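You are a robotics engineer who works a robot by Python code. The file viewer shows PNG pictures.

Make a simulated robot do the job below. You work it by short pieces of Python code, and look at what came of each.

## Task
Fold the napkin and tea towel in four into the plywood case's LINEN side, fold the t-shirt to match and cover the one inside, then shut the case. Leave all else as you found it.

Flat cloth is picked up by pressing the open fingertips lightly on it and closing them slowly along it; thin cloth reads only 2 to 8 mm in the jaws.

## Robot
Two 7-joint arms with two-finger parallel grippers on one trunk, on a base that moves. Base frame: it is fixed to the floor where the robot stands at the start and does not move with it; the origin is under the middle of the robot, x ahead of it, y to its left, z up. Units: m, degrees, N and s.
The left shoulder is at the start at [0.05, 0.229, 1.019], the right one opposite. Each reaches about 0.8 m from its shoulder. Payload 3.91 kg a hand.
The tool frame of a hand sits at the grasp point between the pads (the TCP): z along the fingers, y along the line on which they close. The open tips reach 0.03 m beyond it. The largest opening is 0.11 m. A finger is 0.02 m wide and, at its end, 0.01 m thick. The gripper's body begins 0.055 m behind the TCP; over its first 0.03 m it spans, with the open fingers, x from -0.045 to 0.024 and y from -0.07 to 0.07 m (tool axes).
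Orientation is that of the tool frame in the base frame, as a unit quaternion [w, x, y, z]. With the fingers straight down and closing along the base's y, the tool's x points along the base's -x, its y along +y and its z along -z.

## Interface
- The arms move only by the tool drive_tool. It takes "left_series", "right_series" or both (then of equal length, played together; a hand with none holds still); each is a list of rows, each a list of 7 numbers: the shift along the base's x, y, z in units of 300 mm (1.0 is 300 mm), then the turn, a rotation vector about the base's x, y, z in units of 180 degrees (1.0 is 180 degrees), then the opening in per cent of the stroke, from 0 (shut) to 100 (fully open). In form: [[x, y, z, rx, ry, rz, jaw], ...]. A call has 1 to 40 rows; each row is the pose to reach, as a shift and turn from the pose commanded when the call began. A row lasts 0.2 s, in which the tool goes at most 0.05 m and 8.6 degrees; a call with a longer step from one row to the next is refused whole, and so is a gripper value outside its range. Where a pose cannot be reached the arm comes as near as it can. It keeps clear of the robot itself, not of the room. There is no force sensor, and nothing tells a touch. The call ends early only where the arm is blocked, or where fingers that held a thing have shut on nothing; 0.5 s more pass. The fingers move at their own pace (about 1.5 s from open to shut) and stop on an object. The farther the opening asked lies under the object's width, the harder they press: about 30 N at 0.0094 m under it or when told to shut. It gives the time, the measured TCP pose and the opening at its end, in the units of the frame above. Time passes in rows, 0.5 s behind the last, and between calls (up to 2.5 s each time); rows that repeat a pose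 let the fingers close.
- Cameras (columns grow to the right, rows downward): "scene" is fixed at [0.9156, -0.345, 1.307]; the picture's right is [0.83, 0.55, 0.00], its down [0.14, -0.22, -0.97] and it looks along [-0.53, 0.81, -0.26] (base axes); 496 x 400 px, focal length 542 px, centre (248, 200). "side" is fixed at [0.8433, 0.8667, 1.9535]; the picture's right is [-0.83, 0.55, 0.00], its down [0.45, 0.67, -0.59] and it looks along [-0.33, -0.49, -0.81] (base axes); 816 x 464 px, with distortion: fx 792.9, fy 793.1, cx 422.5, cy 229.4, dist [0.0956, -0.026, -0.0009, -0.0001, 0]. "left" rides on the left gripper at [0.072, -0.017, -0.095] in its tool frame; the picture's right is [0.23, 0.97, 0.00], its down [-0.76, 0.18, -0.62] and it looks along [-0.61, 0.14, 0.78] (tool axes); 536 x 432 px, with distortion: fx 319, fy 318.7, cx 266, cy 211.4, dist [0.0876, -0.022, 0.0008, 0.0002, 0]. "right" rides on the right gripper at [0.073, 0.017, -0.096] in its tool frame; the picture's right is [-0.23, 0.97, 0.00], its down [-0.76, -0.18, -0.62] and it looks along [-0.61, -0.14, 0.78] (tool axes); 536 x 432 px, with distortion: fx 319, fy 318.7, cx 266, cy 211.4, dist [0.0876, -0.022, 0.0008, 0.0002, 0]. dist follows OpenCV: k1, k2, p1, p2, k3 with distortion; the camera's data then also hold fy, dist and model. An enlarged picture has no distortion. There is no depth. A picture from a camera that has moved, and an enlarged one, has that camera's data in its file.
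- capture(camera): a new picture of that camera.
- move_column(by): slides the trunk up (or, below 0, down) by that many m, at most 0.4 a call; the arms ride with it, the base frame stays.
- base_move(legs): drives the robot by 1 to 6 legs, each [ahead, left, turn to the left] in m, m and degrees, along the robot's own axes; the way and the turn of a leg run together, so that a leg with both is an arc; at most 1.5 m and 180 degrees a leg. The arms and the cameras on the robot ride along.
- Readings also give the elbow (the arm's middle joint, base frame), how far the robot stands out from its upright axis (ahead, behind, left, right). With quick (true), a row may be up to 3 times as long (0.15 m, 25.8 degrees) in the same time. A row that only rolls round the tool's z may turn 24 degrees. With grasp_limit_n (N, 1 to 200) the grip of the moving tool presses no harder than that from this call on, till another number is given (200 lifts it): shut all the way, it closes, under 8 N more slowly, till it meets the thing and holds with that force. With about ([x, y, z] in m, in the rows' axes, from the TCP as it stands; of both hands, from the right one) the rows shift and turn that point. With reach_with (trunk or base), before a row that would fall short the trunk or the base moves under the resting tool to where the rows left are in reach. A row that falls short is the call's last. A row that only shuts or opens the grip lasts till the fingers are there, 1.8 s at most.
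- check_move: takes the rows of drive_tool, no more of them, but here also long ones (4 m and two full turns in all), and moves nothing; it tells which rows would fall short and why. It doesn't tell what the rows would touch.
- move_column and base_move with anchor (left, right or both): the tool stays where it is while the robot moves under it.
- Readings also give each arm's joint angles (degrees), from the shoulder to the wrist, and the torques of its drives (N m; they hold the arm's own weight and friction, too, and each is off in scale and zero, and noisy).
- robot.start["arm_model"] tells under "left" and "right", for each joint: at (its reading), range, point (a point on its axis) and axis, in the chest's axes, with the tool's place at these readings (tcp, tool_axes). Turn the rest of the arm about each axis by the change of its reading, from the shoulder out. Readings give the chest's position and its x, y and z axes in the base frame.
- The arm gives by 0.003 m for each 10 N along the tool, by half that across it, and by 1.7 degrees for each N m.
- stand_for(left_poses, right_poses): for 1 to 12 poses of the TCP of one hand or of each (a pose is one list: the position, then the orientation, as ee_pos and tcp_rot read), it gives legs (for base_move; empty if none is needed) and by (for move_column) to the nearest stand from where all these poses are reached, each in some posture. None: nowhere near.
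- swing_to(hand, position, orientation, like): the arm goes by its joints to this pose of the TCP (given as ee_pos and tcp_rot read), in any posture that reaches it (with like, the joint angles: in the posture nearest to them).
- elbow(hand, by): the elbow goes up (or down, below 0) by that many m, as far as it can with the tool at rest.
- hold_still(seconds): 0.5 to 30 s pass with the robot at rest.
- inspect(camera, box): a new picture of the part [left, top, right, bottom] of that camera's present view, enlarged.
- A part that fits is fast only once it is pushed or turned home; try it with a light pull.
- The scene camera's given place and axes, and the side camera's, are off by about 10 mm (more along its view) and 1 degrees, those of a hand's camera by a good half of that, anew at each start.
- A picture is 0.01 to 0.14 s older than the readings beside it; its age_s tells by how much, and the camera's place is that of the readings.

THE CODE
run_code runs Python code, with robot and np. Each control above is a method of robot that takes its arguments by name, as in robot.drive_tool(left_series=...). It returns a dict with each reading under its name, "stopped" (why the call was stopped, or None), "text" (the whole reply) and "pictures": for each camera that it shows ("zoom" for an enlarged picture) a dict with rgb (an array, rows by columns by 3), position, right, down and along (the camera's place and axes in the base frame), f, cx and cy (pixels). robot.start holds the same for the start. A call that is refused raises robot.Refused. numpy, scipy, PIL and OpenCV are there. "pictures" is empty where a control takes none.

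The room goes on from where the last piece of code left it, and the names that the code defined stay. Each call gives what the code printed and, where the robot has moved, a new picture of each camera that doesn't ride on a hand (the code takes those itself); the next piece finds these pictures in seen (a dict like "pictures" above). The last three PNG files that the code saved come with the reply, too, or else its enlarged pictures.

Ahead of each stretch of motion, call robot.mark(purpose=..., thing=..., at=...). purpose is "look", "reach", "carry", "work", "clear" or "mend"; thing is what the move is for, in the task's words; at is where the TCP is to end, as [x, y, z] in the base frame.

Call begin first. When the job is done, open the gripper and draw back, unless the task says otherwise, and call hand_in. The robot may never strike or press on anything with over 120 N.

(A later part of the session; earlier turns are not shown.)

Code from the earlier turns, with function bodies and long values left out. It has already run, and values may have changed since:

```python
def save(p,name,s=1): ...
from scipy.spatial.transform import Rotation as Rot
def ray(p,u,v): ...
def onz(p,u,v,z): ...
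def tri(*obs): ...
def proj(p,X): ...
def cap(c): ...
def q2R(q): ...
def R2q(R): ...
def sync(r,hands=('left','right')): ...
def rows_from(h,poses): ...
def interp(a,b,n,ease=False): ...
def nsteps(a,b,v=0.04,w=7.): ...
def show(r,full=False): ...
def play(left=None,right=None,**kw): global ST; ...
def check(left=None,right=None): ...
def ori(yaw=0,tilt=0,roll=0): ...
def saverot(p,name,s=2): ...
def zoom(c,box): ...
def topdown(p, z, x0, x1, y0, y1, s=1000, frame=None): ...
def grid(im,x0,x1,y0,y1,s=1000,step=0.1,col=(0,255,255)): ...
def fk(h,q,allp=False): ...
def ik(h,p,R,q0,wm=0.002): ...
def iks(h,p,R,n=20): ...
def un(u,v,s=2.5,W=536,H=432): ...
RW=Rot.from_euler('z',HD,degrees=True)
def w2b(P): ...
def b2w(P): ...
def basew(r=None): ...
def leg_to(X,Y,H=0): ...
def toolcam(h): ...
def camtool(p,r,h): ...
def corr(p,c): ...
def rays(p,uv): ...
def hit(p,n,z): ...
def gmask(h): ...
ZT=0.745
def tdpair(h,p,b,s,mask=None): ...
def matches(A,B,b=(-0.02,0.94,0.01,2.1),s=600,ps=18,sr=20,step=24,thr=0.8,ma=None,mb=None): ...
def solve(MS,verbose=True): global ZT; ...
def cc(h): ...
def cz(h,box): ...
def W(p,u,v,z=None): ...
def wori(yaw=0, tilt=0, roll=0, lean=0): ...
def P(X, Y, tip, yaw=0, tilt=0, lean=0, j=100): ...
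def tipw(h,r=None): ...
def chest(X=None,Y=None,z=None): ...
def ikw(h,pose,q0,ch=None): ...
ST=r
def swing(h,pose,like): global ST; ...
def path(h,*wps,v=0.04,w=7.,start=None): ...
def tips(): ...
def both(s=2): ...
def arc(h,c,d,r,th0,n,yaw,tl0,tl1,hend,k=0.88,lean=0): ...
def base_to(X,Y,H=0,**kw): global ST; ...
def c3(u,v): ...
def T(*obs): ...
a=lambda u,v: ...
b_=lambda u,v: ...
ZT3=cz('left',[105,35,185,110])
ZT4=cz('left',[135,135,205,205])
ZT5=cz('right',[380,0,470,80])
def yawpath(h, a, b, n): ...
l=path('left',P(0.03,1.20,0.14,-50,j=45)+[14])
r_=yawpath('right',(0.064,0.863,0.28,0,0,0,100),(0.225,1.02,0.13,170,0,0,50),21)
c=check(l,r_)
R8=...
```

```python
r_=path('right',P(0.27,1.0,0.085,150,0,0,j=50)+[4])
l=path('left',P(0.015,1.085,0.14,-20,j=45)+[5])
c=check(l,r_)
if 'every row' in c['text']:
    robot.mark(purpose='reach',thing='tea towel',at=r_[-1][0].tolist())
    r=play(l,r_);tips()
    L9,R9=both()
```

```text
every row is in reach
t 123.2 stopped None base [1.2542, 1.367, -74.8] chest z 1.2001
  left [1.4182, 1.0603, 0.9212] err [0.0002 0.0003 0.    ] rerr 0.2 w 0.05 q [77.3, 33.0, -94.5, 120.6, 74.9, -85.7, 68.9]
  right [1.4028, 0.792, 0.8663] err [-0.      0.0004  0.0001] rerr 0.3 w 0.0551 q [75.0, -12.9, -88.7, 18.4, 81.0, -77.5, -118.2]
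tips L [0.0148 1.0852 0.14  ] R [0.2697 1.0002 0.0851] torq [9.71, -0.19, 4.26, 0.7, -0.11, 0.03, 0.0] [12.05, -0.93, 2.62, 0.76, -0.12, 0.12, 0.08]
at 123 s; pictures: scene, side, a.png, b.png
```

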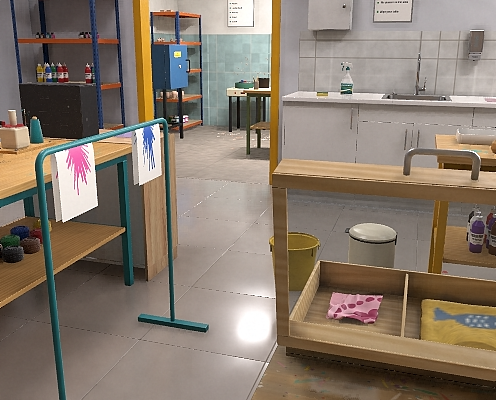

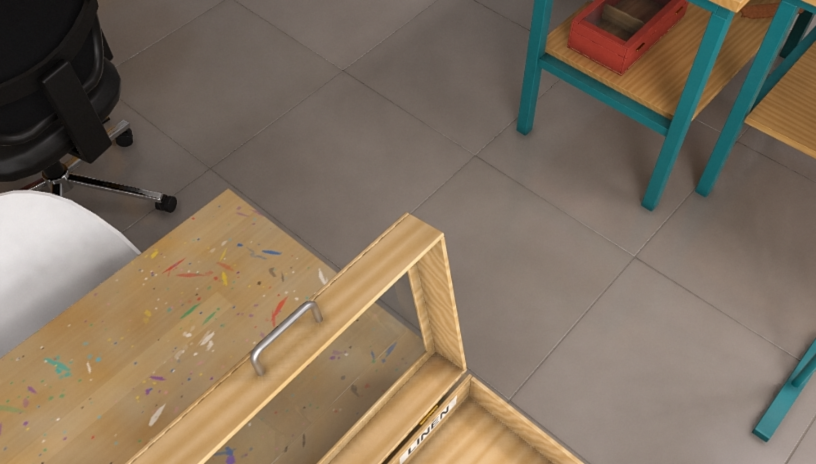

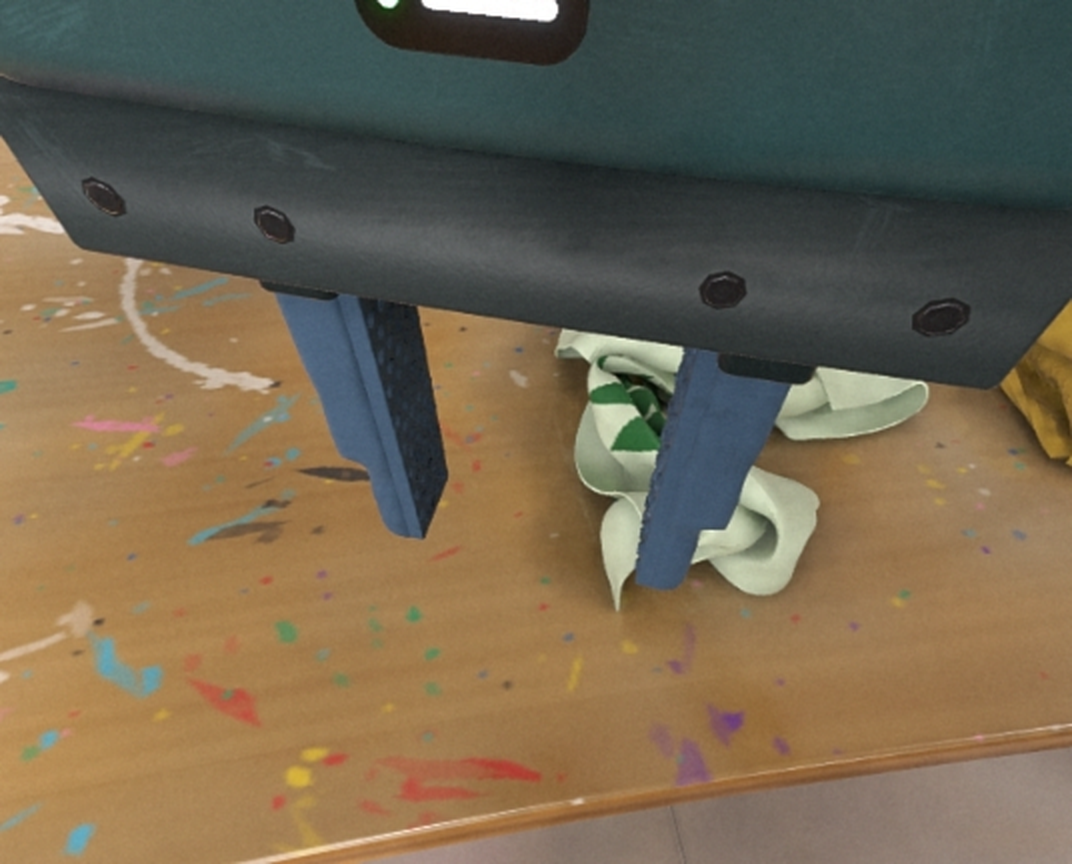

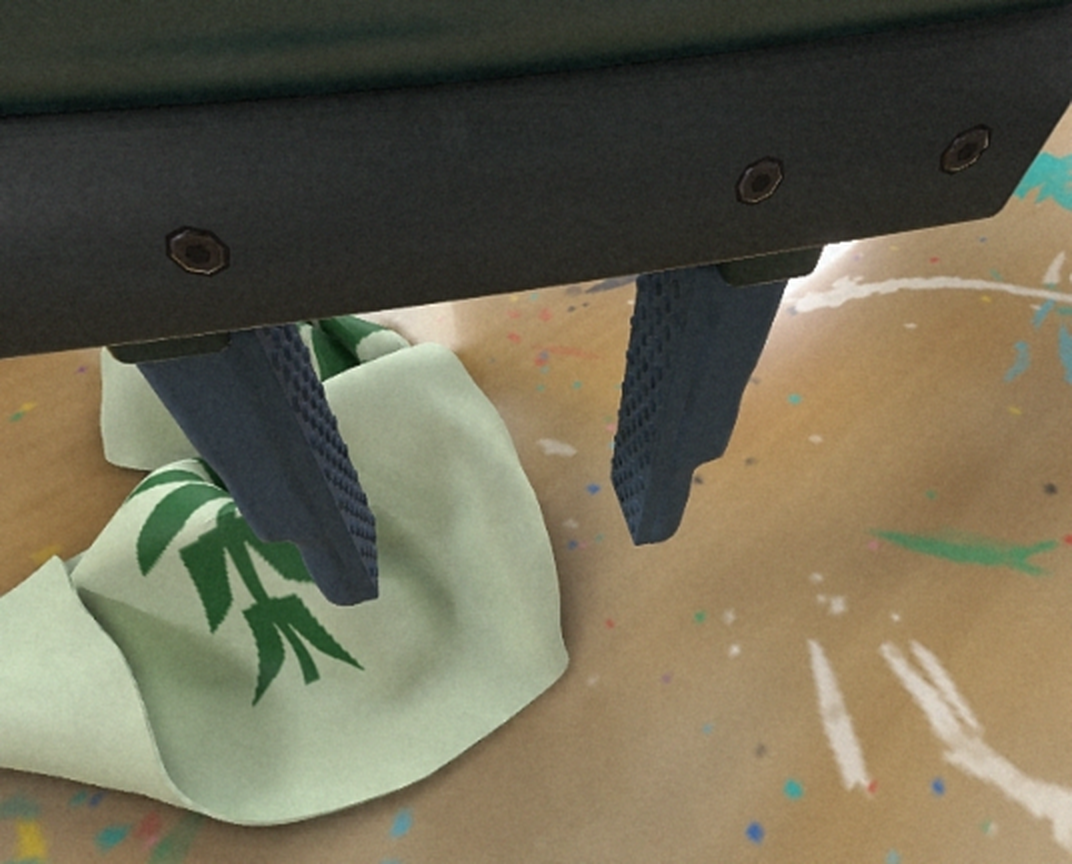

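```python
ZT6=cz('left',[190,115,260,195]);saverot(ZT6,'a.png',2)
print('C',T((L9,*un(617,610,2)),(ZT3,*un(519,795,2)),(R8,*un(436,351,2))),T((L9,*un(617,610,2)),(ZT3,*un(519,795,2))))
print(T((R8,*un(436,351,2)),(ZT3,*un(519,795,2))))
# epipolar help: where the top edge seen in ZT3 would lie for several heights
for uv in [(660,655),(690,560),(660,420),(530,285),(440,520),(408,420)]:
    print(uv,[np.round(W(ZT3,*un(*uv,2),ZT+h)[:2],3).tolist() for h in (0.02,0.04,0.06)])
```

```text
C (array([0.0444, 1.0463, 0.018 ]), np.float64(0.0045)) (array([0.0502, 1.0439, 0.0005]), np.float64(0.0015))
(array([0.0466, 1.0455, 0.0206]), np.float64(0.004))
(660, 655) [[0.059, 1.031], [0.055, 1.038], [0.051, 1.046]]
(690, 560) [[0.067, 1.024], [0.063, 1.032], [0.059, 1.04]]
(660, 420) [[0.08, 1.022], [0.076, 1.03], [0.071, 1.038]]
(530, 285) [[0.095, 1.031], [0.09, 1.038], [0.085, 1.046]]
(440, 520) [[0.074, 1.048], [0.069, 1.055], [0.065, 1.062]]
(408, 420) [[0.084, 1.048], [0.079, 1.055], [0.074, 1.062]]
at 123 s; pictures: a.png
```

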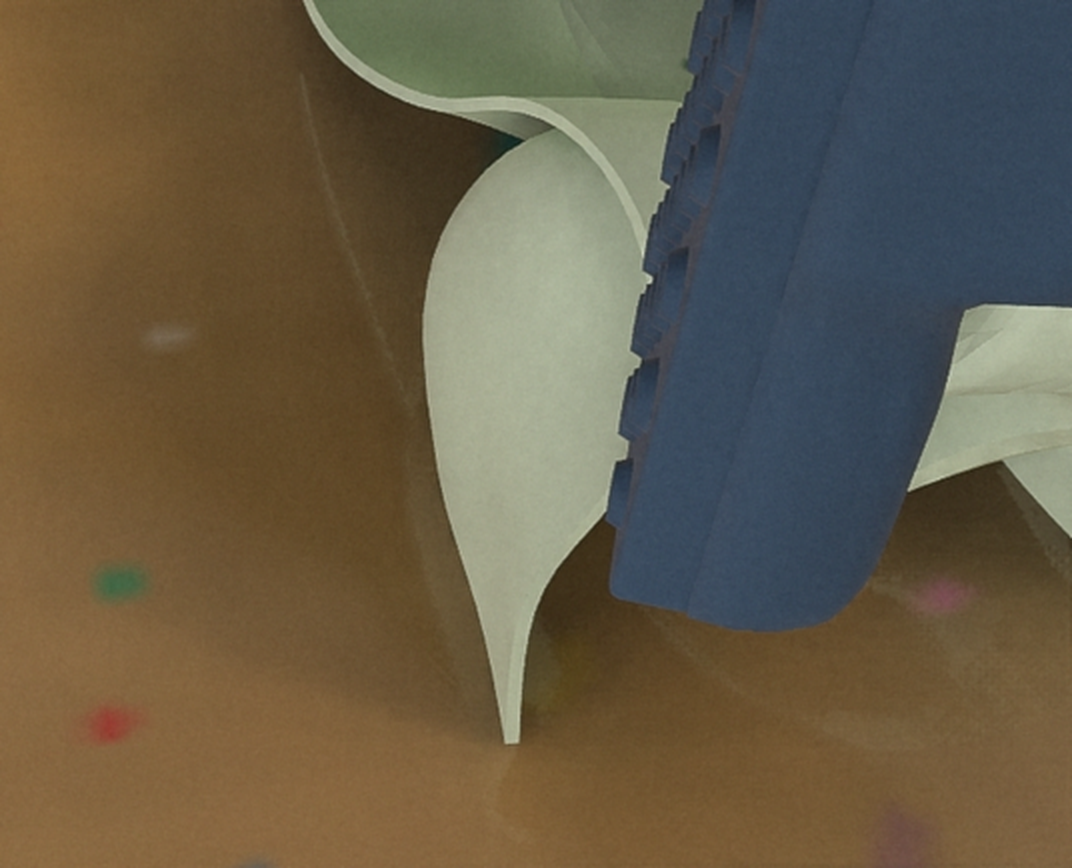

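```python
r_=path('right',P(0.22,0.97,0.16,135,0,5,j=60)+[3],P(0.14,0.88,0.28,90,0,45,j=100)+[8])
l=path('left',P(0.015,1.08,0.13,-15,5,j=40)+[2],P(0.03,1.042,0.06,-5,28,j=30)+[5],P(0.065,1.038,0.009,-5,30,j=30)+[4])
c=check(l,r_)
if 'every row' in c['text']:
    robot.mark(purpose='reach',thing='tea towel',at=l[-1][0].tolist())
    r=play(l,r_);tips()
    L9,R9=both()
```

```text
every row is in reach
t 125.9 stopped None base [1.2542, 1.367, -74.8] chest z 1.2006
  left [1.3815, 1.0141, 0.7857] err [-0.0003  0.0002 -0.0004] rerr 0.2 w 0.032 q [62.0, 19.5, -111.1, 107.7, 23.6, -79.2, 102.1]
  right [1.2328, 0.8804, 1.0531] err [0.0004 0.0003 0.0007] rerr 0.1 w 0.11 q [68.7, 53.1, -64.0, 100.5, 112.4, -69.8, -49.7]
tips L [0.0647 1.0379 0.0086] R [0.1397 0.8804 0.2807] torq [9.48, -0.87, 3.47, 2.8, -0.57, -0.23, 0.06] [8.11, 2.02, 9.52, 0.66, 0.58, 0.49, 0.02]
at 126 s; pictures: scene, side, a.png, b.png
```

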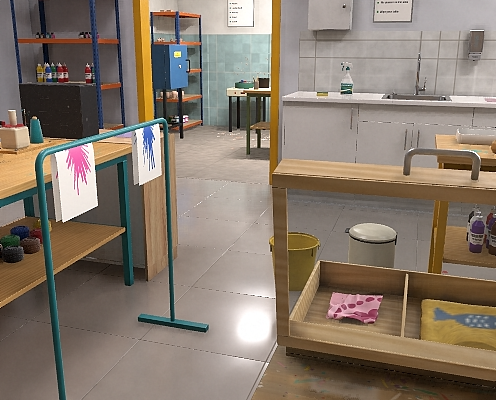

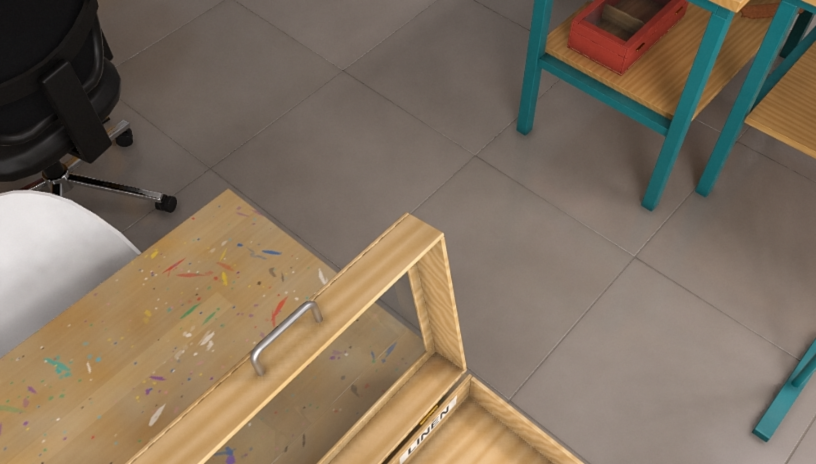

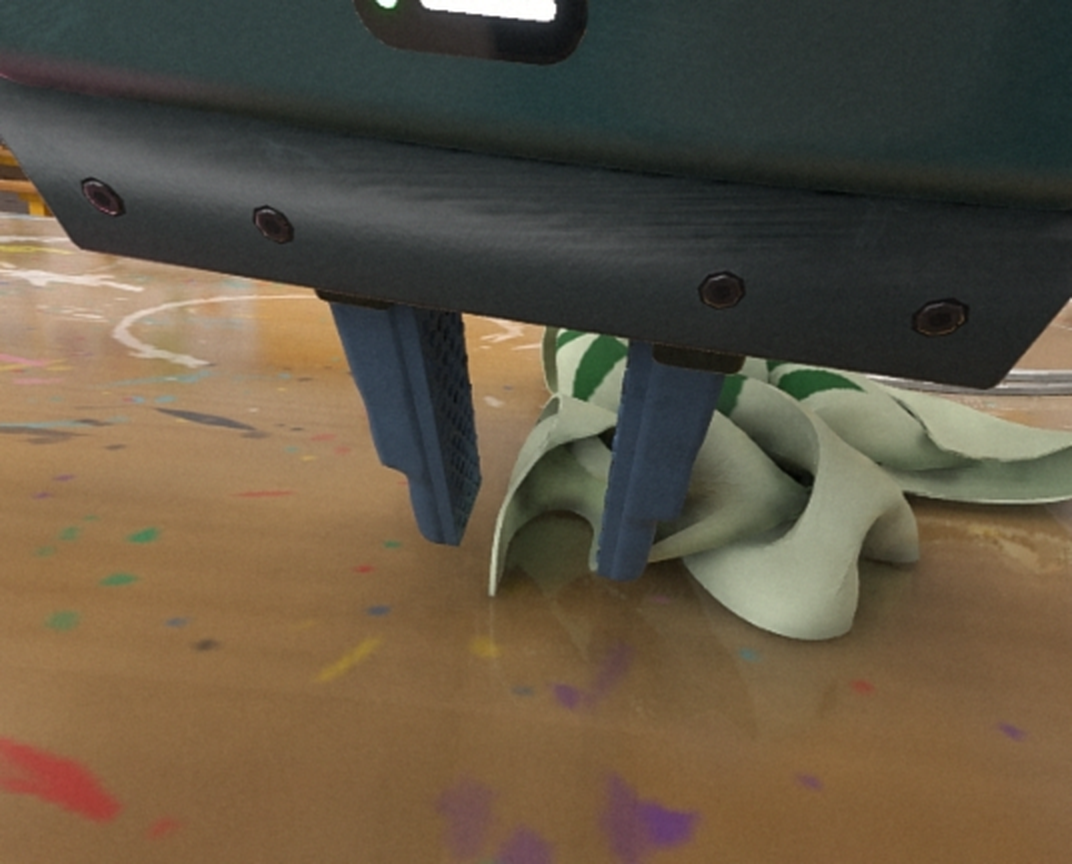

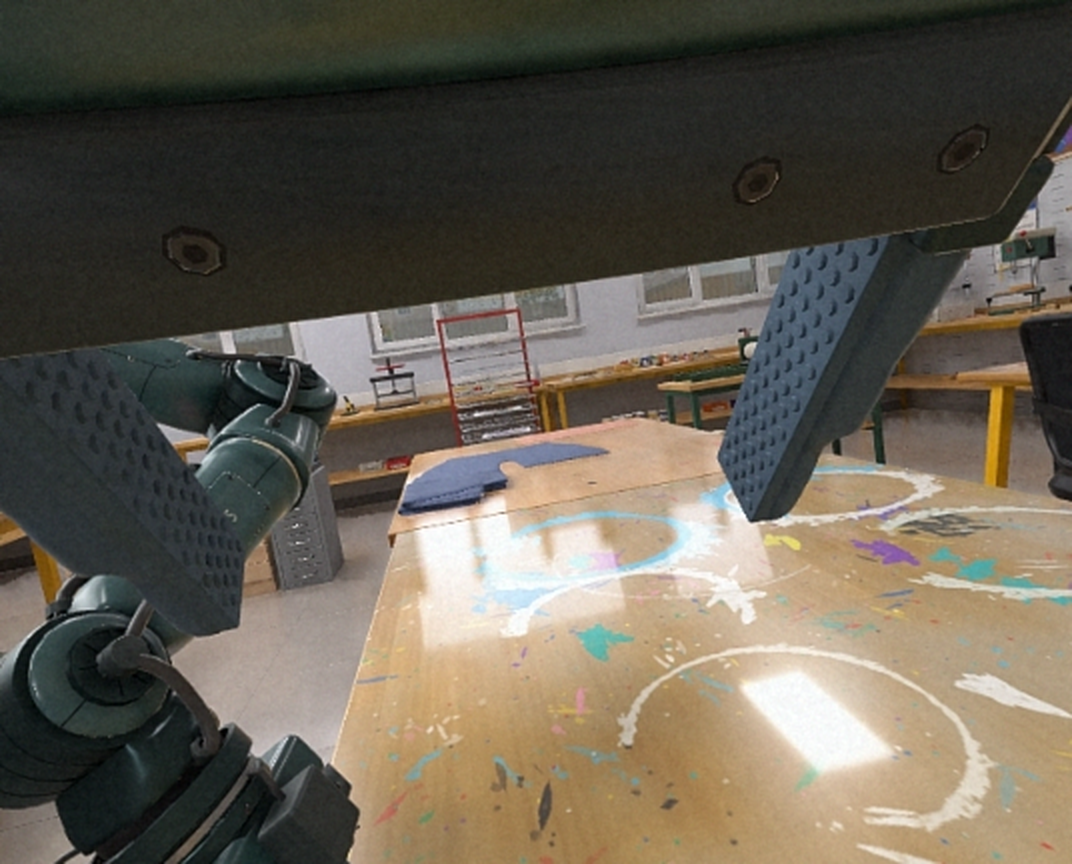

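```python
l=path('left',P(0.066,1.041,0.009,-5,30,j=0)+[5],P(0.066,1.041,0.009,-5,30,j=0)+[1])
robot.mark(purpose='reach',thing='tea towel',at=l[-1][0].tolist())
r=play(l);tips()
L9=cc('left');saverot(L9,'c.png',2)
if ST['left_width']>0.0005:
    l=path('left',P(0.08,1.08,0.15,-10,30,j=0)+[5],P(0.13,1.2,0.50,-30,30,j=0)+[11])
    robot.mark(purpose='work',thing='tea towel',at=l[-1][0].tolist())
    r=play(l);tips()
    L9,R9=both()
```

```text
t 128.1 stopped None base [1.2542, 1.367, -74.8] chest z 1.2006
  left [1.3848, 1.0138, 0.7858] err [-0.0002  0.0001 -0.0003] rerr 0.2 w 0.0019 q [62.1, 20.2, -111.1, 107.9, 23.6, -79.0, 101.9]
  right [1.2328, 0.88, 1.0527] err [ 0.0004 -0.0001  0.0003] rerr 0.1 w 0.11 q [68.7, 53.0, -64.0, 100.4, 112.4, -70.0, -49.9]
tips L [0.0658 1.0409 0.0086] R [0.1401 0.8803 0.2803] torq [9.56, -0.76, 3.45, 2.33, -0.51, -0.19, 0.01] [8.24, 2.35, 9.48, 0.82, 0.46, 0.58, 0.07]
t 131.7 stopped None base [1.2542, 1.367, -74.8] chest z 1.1991
  left [1.5557, 0.9937, 1.2779] err [0.0005 0.     0.0008] rerr 0.4 w 0.0019 q [116.7, 48.0, -74.2, 109.8, 92.4, -103.3, 32.4]
  right [1.2328, 0.8801, 1.0527] err [0.0004 0.     0.0003] rerr 0.1 w 0.11 q [68.7, 53.0, -63.9, 100.4, 112.4, -70.1, -49.8]
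tips L [0.1301 1.2004 0.5008] R [0.14   0.8803 0.2803] torq [9.71, -2.77, 3.67, -2.93, -0.59, 0.1, -0.02] [8.36, 2.4, 9.44, 0.87, 0.48, 0.57, 0.08]
at 132 s; pictures: scene, side, c.png, a.png, b.png
```

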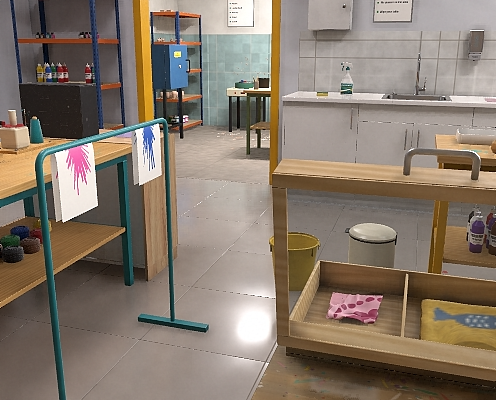

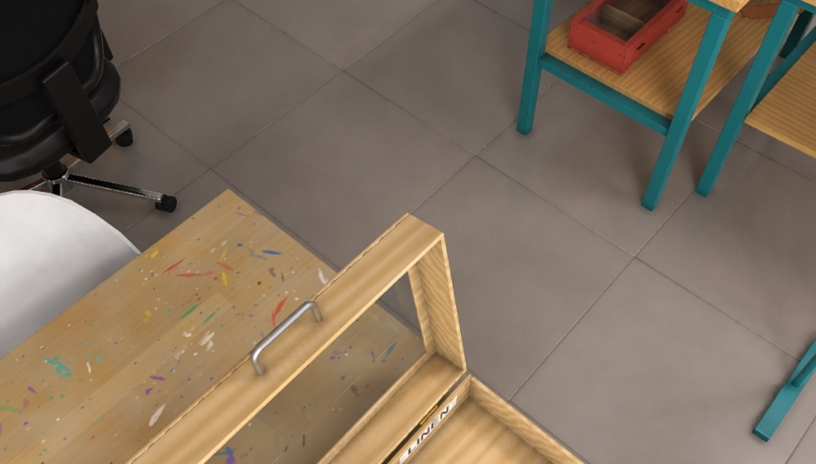

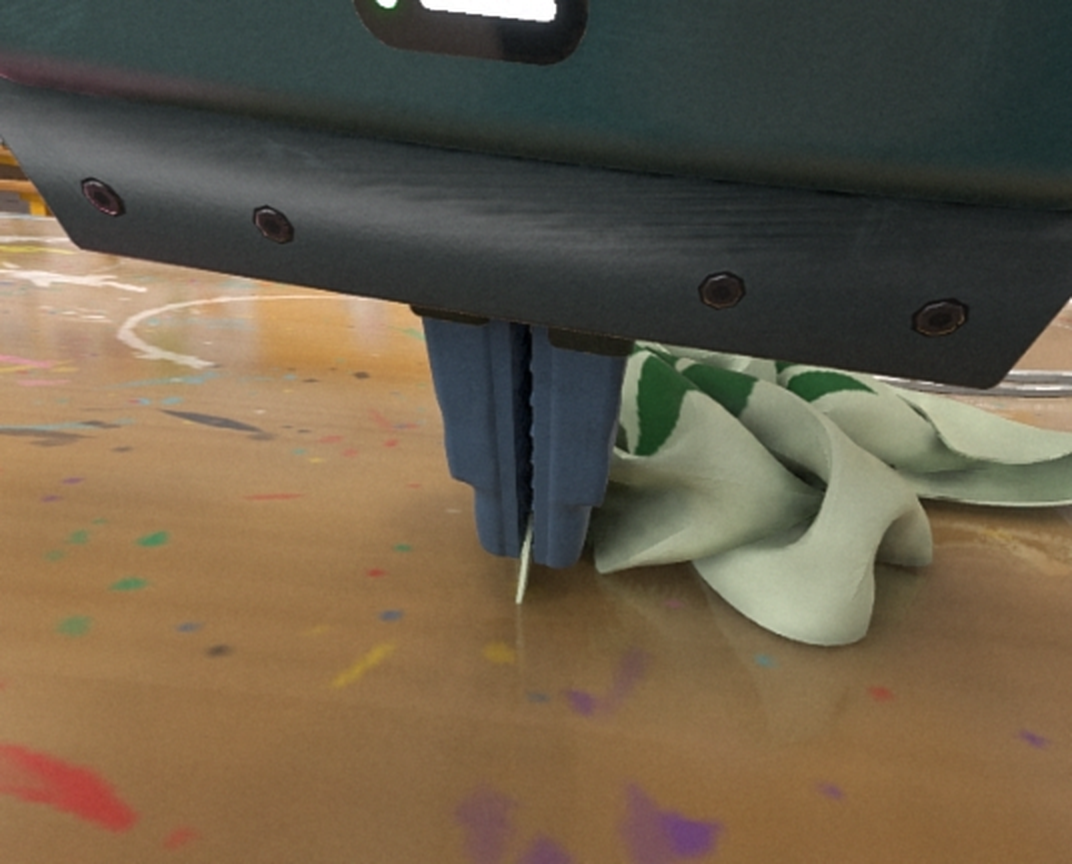

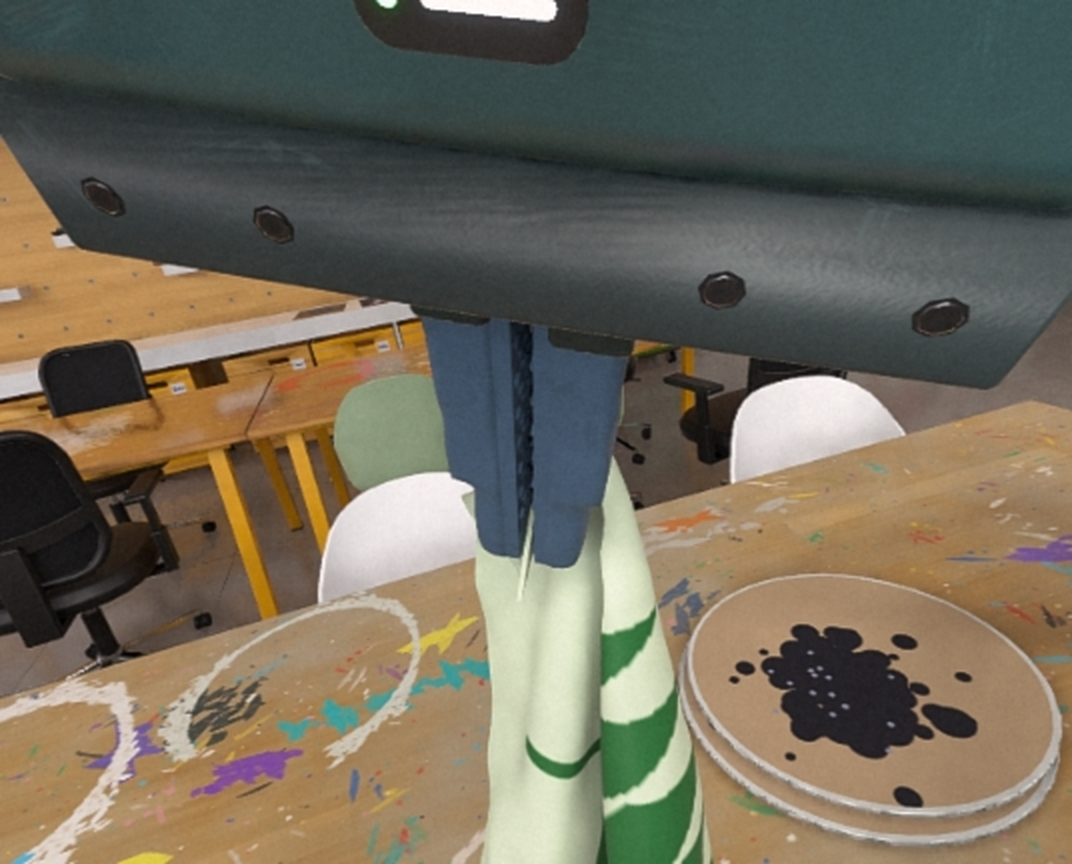

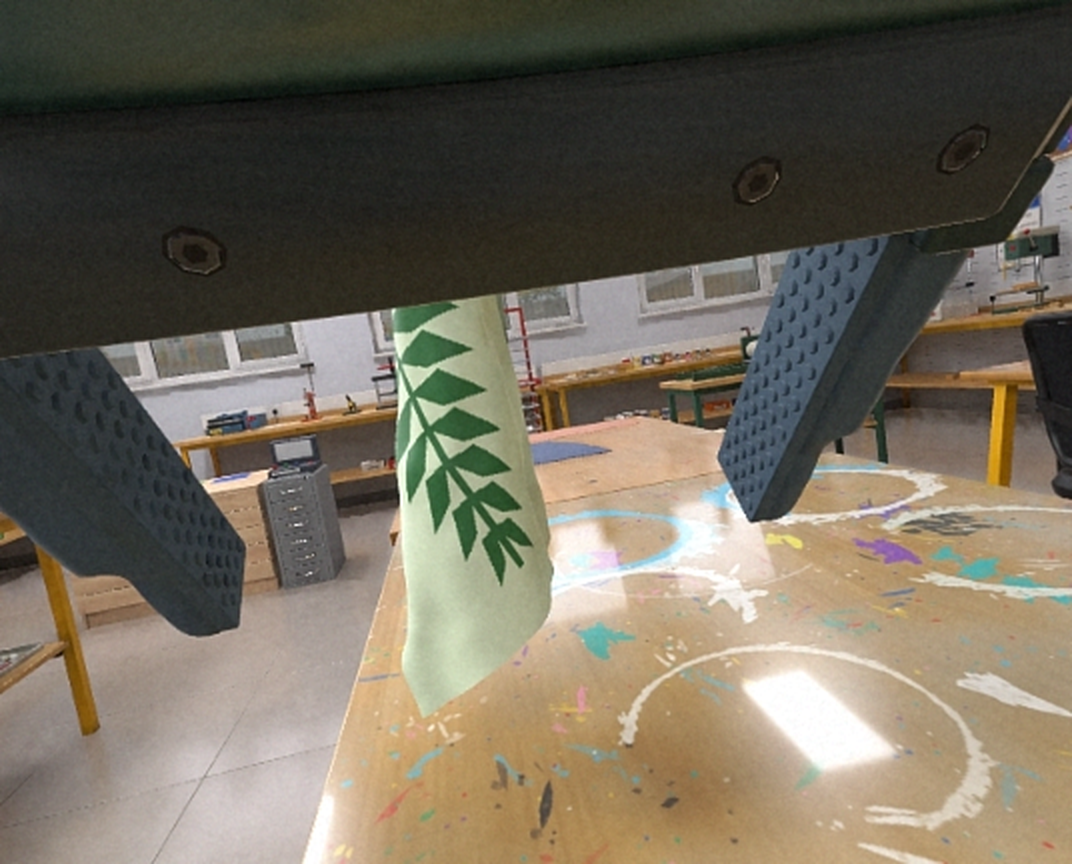

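```python
l=path('left',P(0.13,1.2,0.50,-105,0,-28,j=0),w=6)
c=check(l)
if 'every row' in c['text']:
    robot.mark(purpose='work',thing='tea towel',at=l[-1][0].tolist())
    r=play(l);tips()
    L9,R9=both()
    Za=cz('right',[230,50,400,290]);saverot(Za,'c.png',2.3)
```

```text
every row is in reach
t 137.3 stopped None base [1.2542, 1.367, -74.8] chest z 1.1991
  left [1.5724, 0.983, 1.2778] err [-0.0003  0.0001  0.0002] rerr 0.2 w 0.0019 q [103.9, 47.2, -63.4, 84.1, 118.9, -106.6, -53.1]
  right [1.2327, 0.88, 1.0526] err [ 0.0003 -0.0001  0.0002] rerr 0.1 w 0.11 q [68.7, 53.0, -63.9, 100.4, 112.4, -70.1, -49.8]
tips L [0.1297 1.1997 0.5002] R [0.1401 0.8802 0.2802] torq [10.83, -1.77, 3.79, -1.31, 0.12, 0.19, -0.04] [8.3, 2.19, 9.35, 0.81, 0.51, 0.59, 0.04]
at 138 s; pictures: scene, side, a.png, b.png, c.png
```

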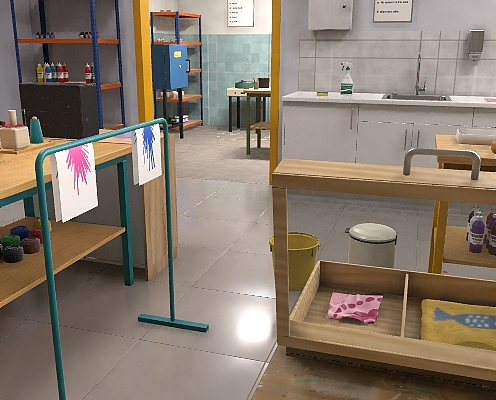

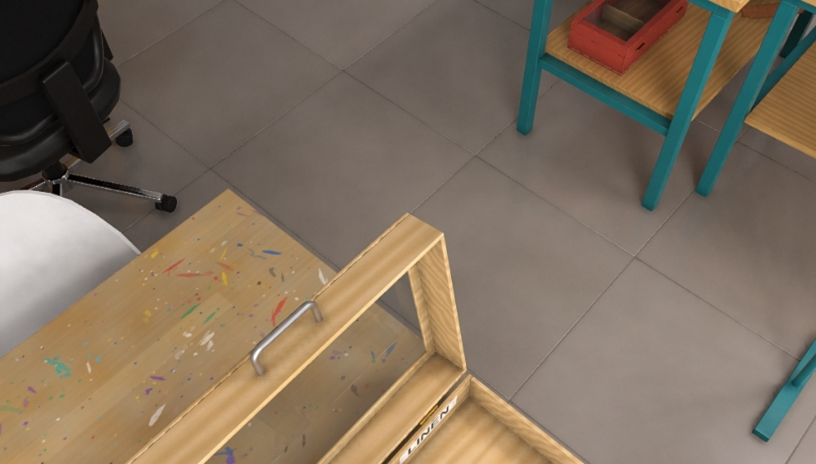

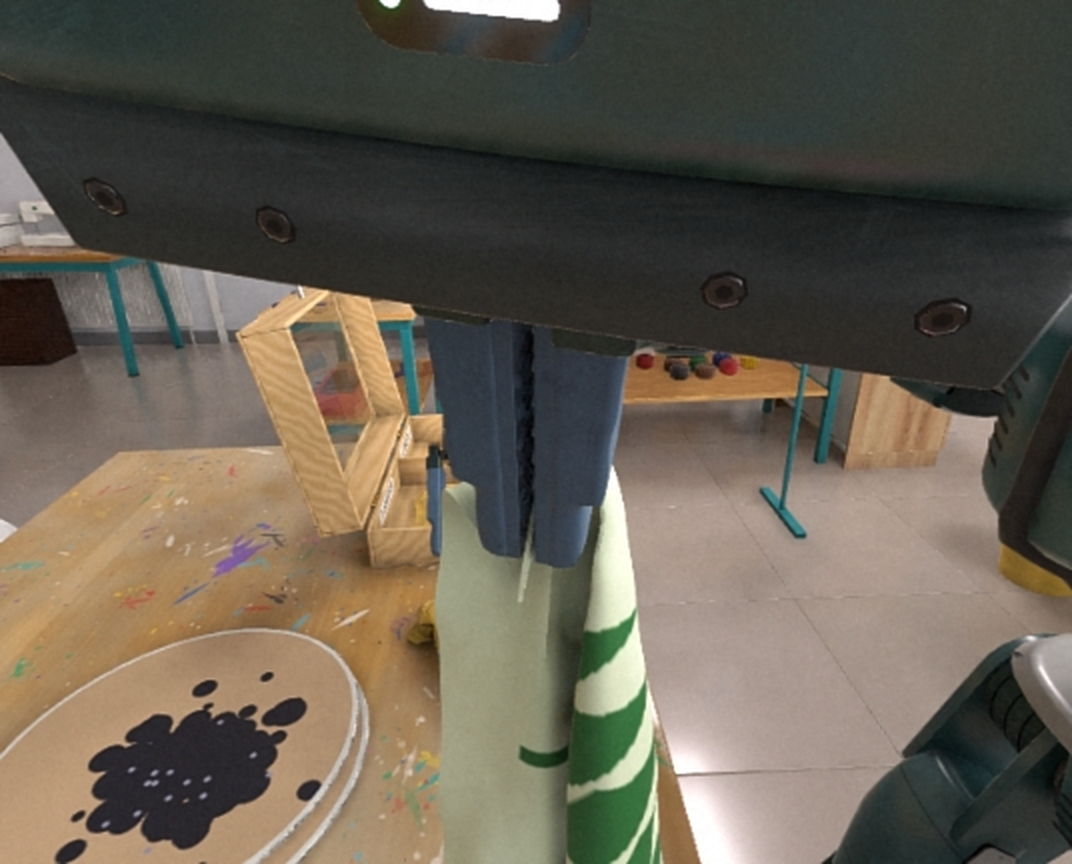

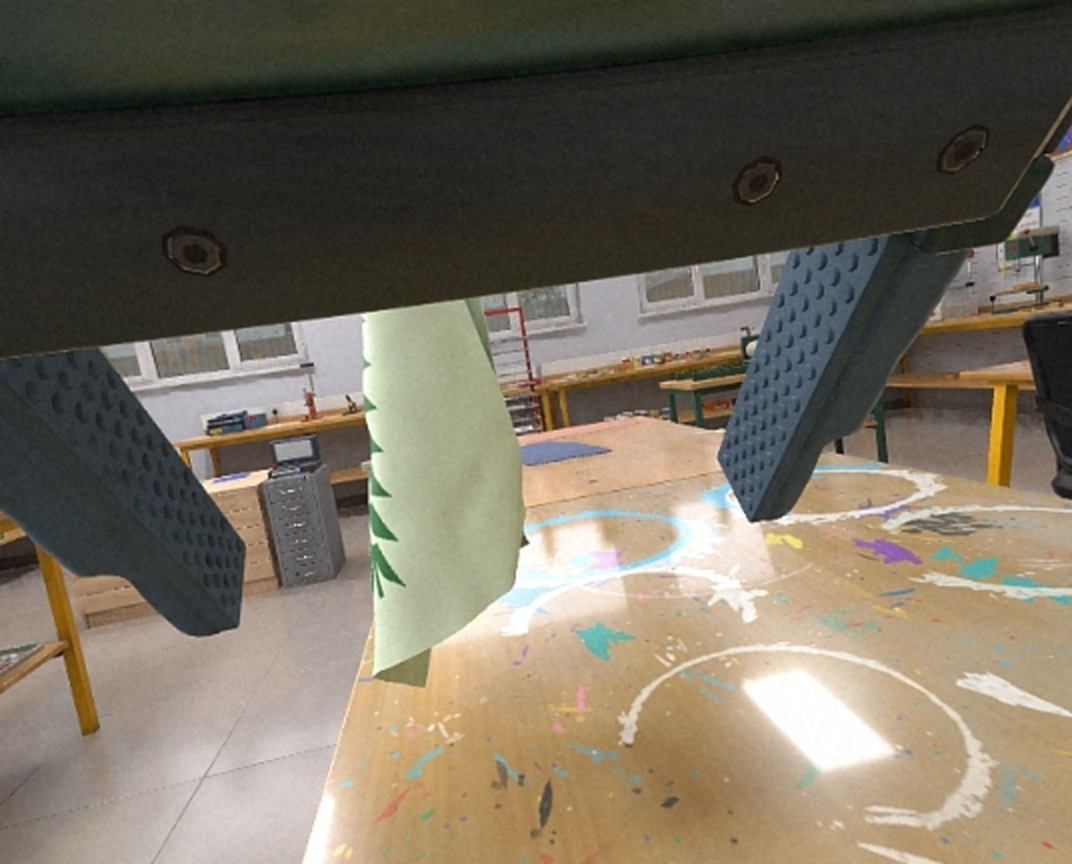

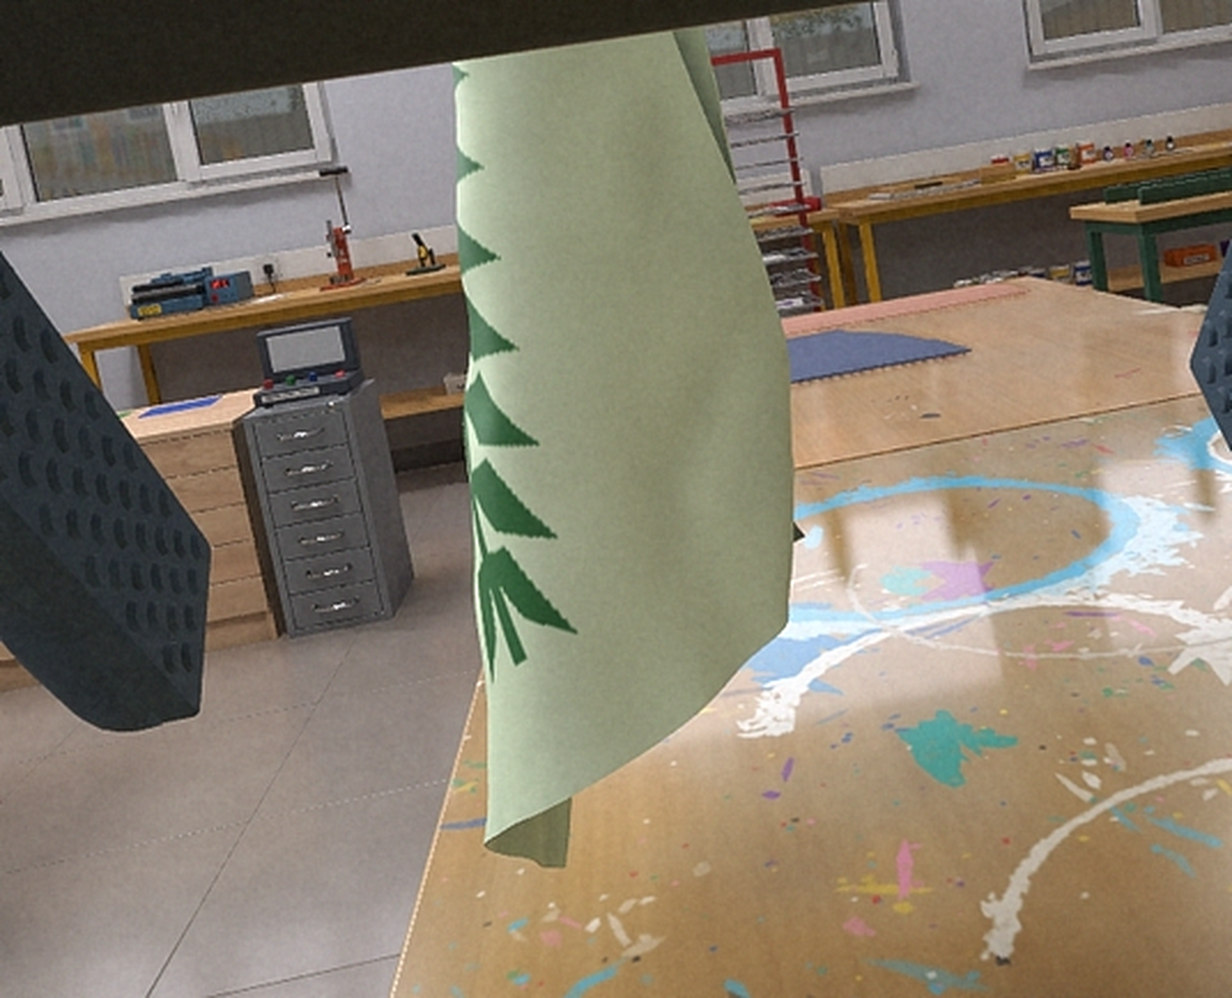

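```python
def Q(X,Y,tip,yaw=0,tilt=0,j=100,roll=0):
    # hand tilted in its own plane by tilt, then turned by yaw; roll about the fingers
    R=RW*ori(yaw,tilt)*Rot.from_euler('z',roll,degrees=True); return [w2b([X,Y,ZT+tip])-R.apply([0,0,0.03]),R,j]
def W3(p,u,v,d):
    o,dd=ray(p,u,v);return b2w(o+dd*d)-[0,0,ZT]
for d in (0.42,0.46,0.5): print(W3(Za,*un(803,538,2.3),d),W3(Za,*un(567,865,2.3),d),W3(Za,*un(787,625,2.3),d))
ZB0=Za;LP0=tipw('left')
l=path('left',Q(0.16,1.2,0.50,-20,28,j=0),Q(0.18,1.2,0.50,60,28,j=0),w=8)
r_=path('right',Q(0.10,0.96,0.22,72,55,j=60)+[12])
c=check(l,r_)
if 'every row' in c['text']:
    robot.mark(purpose='reach',thing='tea towel',at=r_[-1][0].tolist())
    r=play(l,r_);tips()
    L9,R9=both()
```

```text
[0.1705 1.1414 0.2042] [0.086  1.1125 0.1315] [0.1608 1.1348 0.1803]
[0.1739 1.1798 0.1936] [0.0815 1.1481 0.114 ] [0.1633 1.1726 0.1675]
[0.1774 1.2182 0.183 ] [0.0769 1.1838 0.0965] [0.1658 1.2104 0.1546]
every row is in reach
t 144.8 stopped None base [1.2541, 1.367, -74.8] chest z 1.2005
  left [1.5586, 0.935, 1.278] err [0.     0.0005 0.0004] rerr 0.4 w 0.0019 q [136.4, 23.0, -113.1, 81.9, 104.5, -104.5, 107.6]
  right [1.2954, 0.9457, 0.9879] err [ 0.0003 -0.0007 -0.0005] rerr 0.2 w 0.0661 q [56.8, 54.6, -71.9, 120.0, 83.1, -37.2, -17.3]
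tips L [0.1796 1.2003 0.5004] R [0.1007 0.9602 0.2196] torq [11.41, -0.35, 3.31, -4.0, -0.64, -0.15, 0.02] [6.7, 2.58, 8.77, 1.95, 0.2, 1.09, 0.04]
at 145 s; pictures: scene, side, a.png, b.png
```

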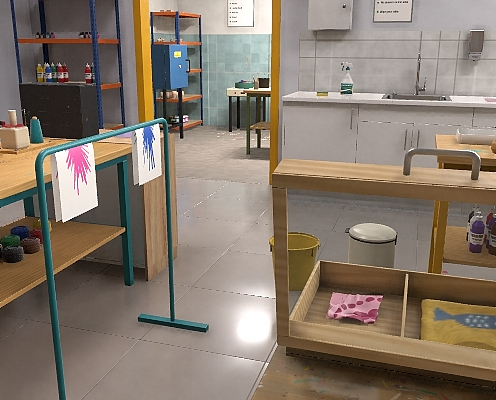

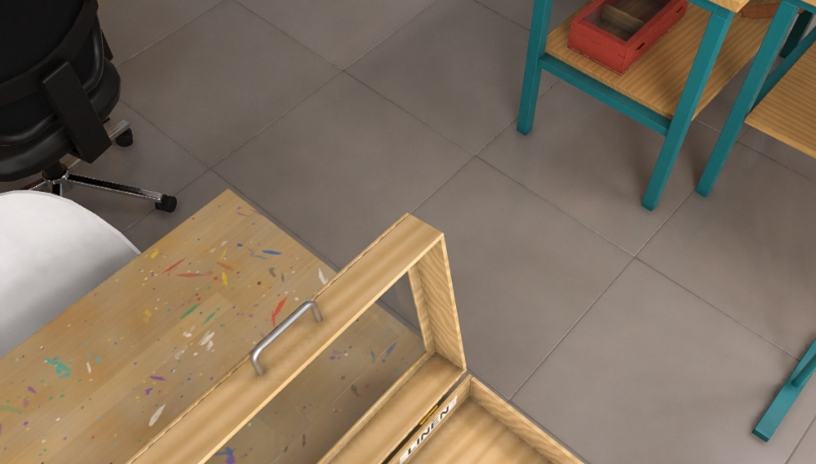

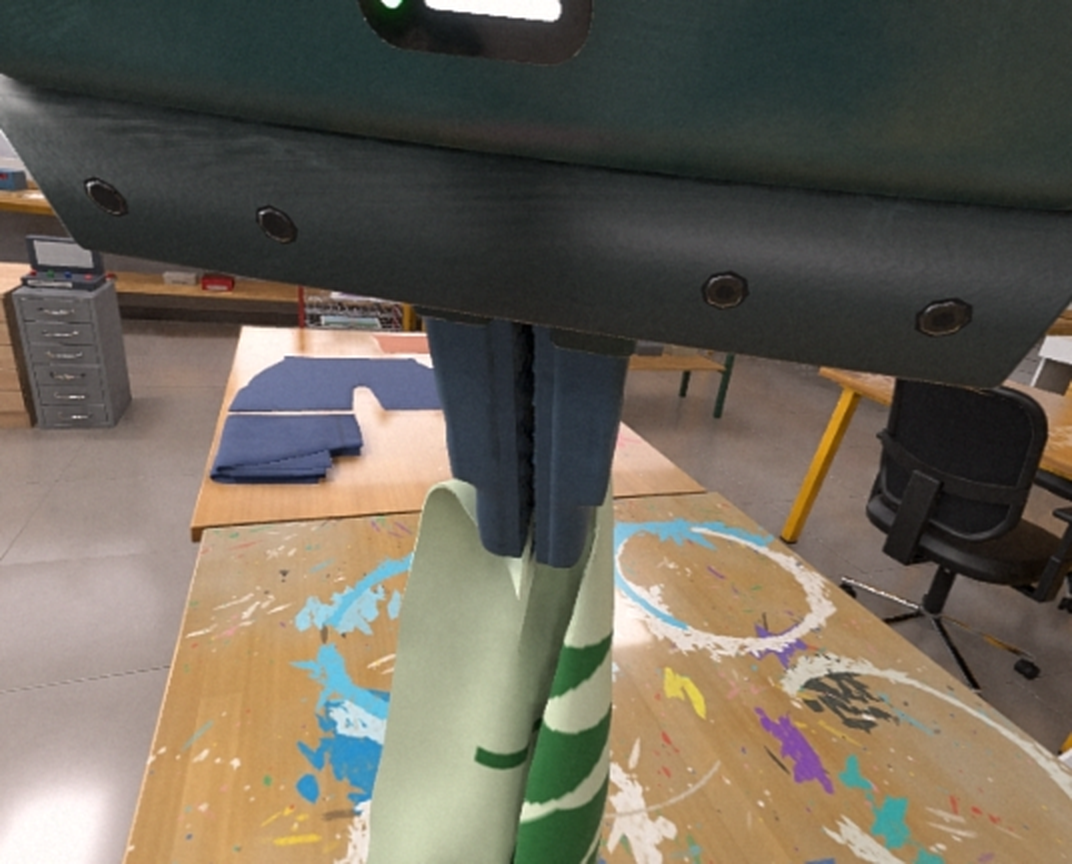

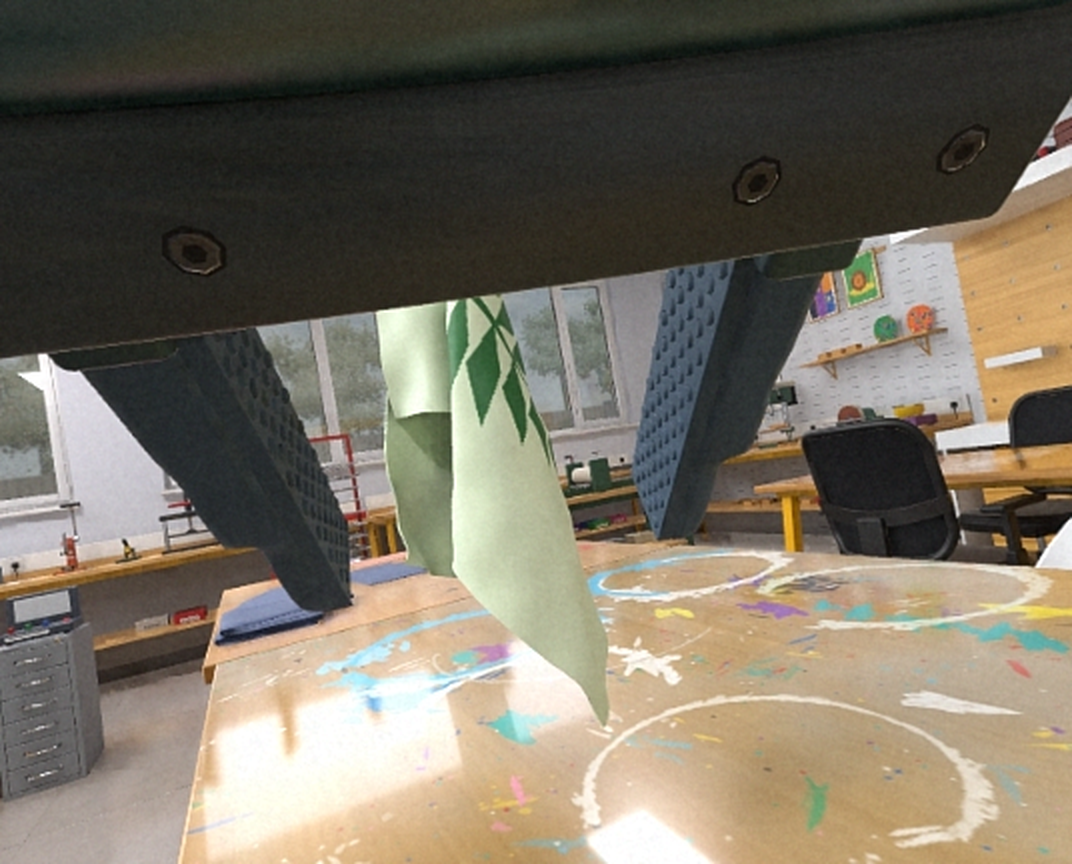

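```python
Za=cz('right',[215,55,365,290]);saverot(Za,'a.png',2.3)
Zb=cz('right',[285,130,365,260]);saverot(Zb,'b.png',2)
for d in (0.34,0.38,0.42): print(d,W3(R9,*un(607,725,2),d),W3(R9,*un(395,417,2),d),W3(R9,*un(408,562,2),d),W3(R9,*un(455,575,2),d))
```

```text
0.34 [0.1921 1.1076 0.1089] [0.1255 1.1517 0.2748] [0.1206 1.1545 0.2003] [0.1418 1.1481 0.1891]
0.38 [0.2088 1.1411 0.0947] [0.1343 1.1903 0.2801] [0.1289 1.1935 0.1968] [0.1526 1.1863 0.1844]
0.42 [0.2255 1.1746 0.0805] [0.1431 1.229  0.2854] [0.1371 1.2325 0.1934] [0.1633 1.2246 0.1796]
at 147 s; pictures: a.png, b.png
```

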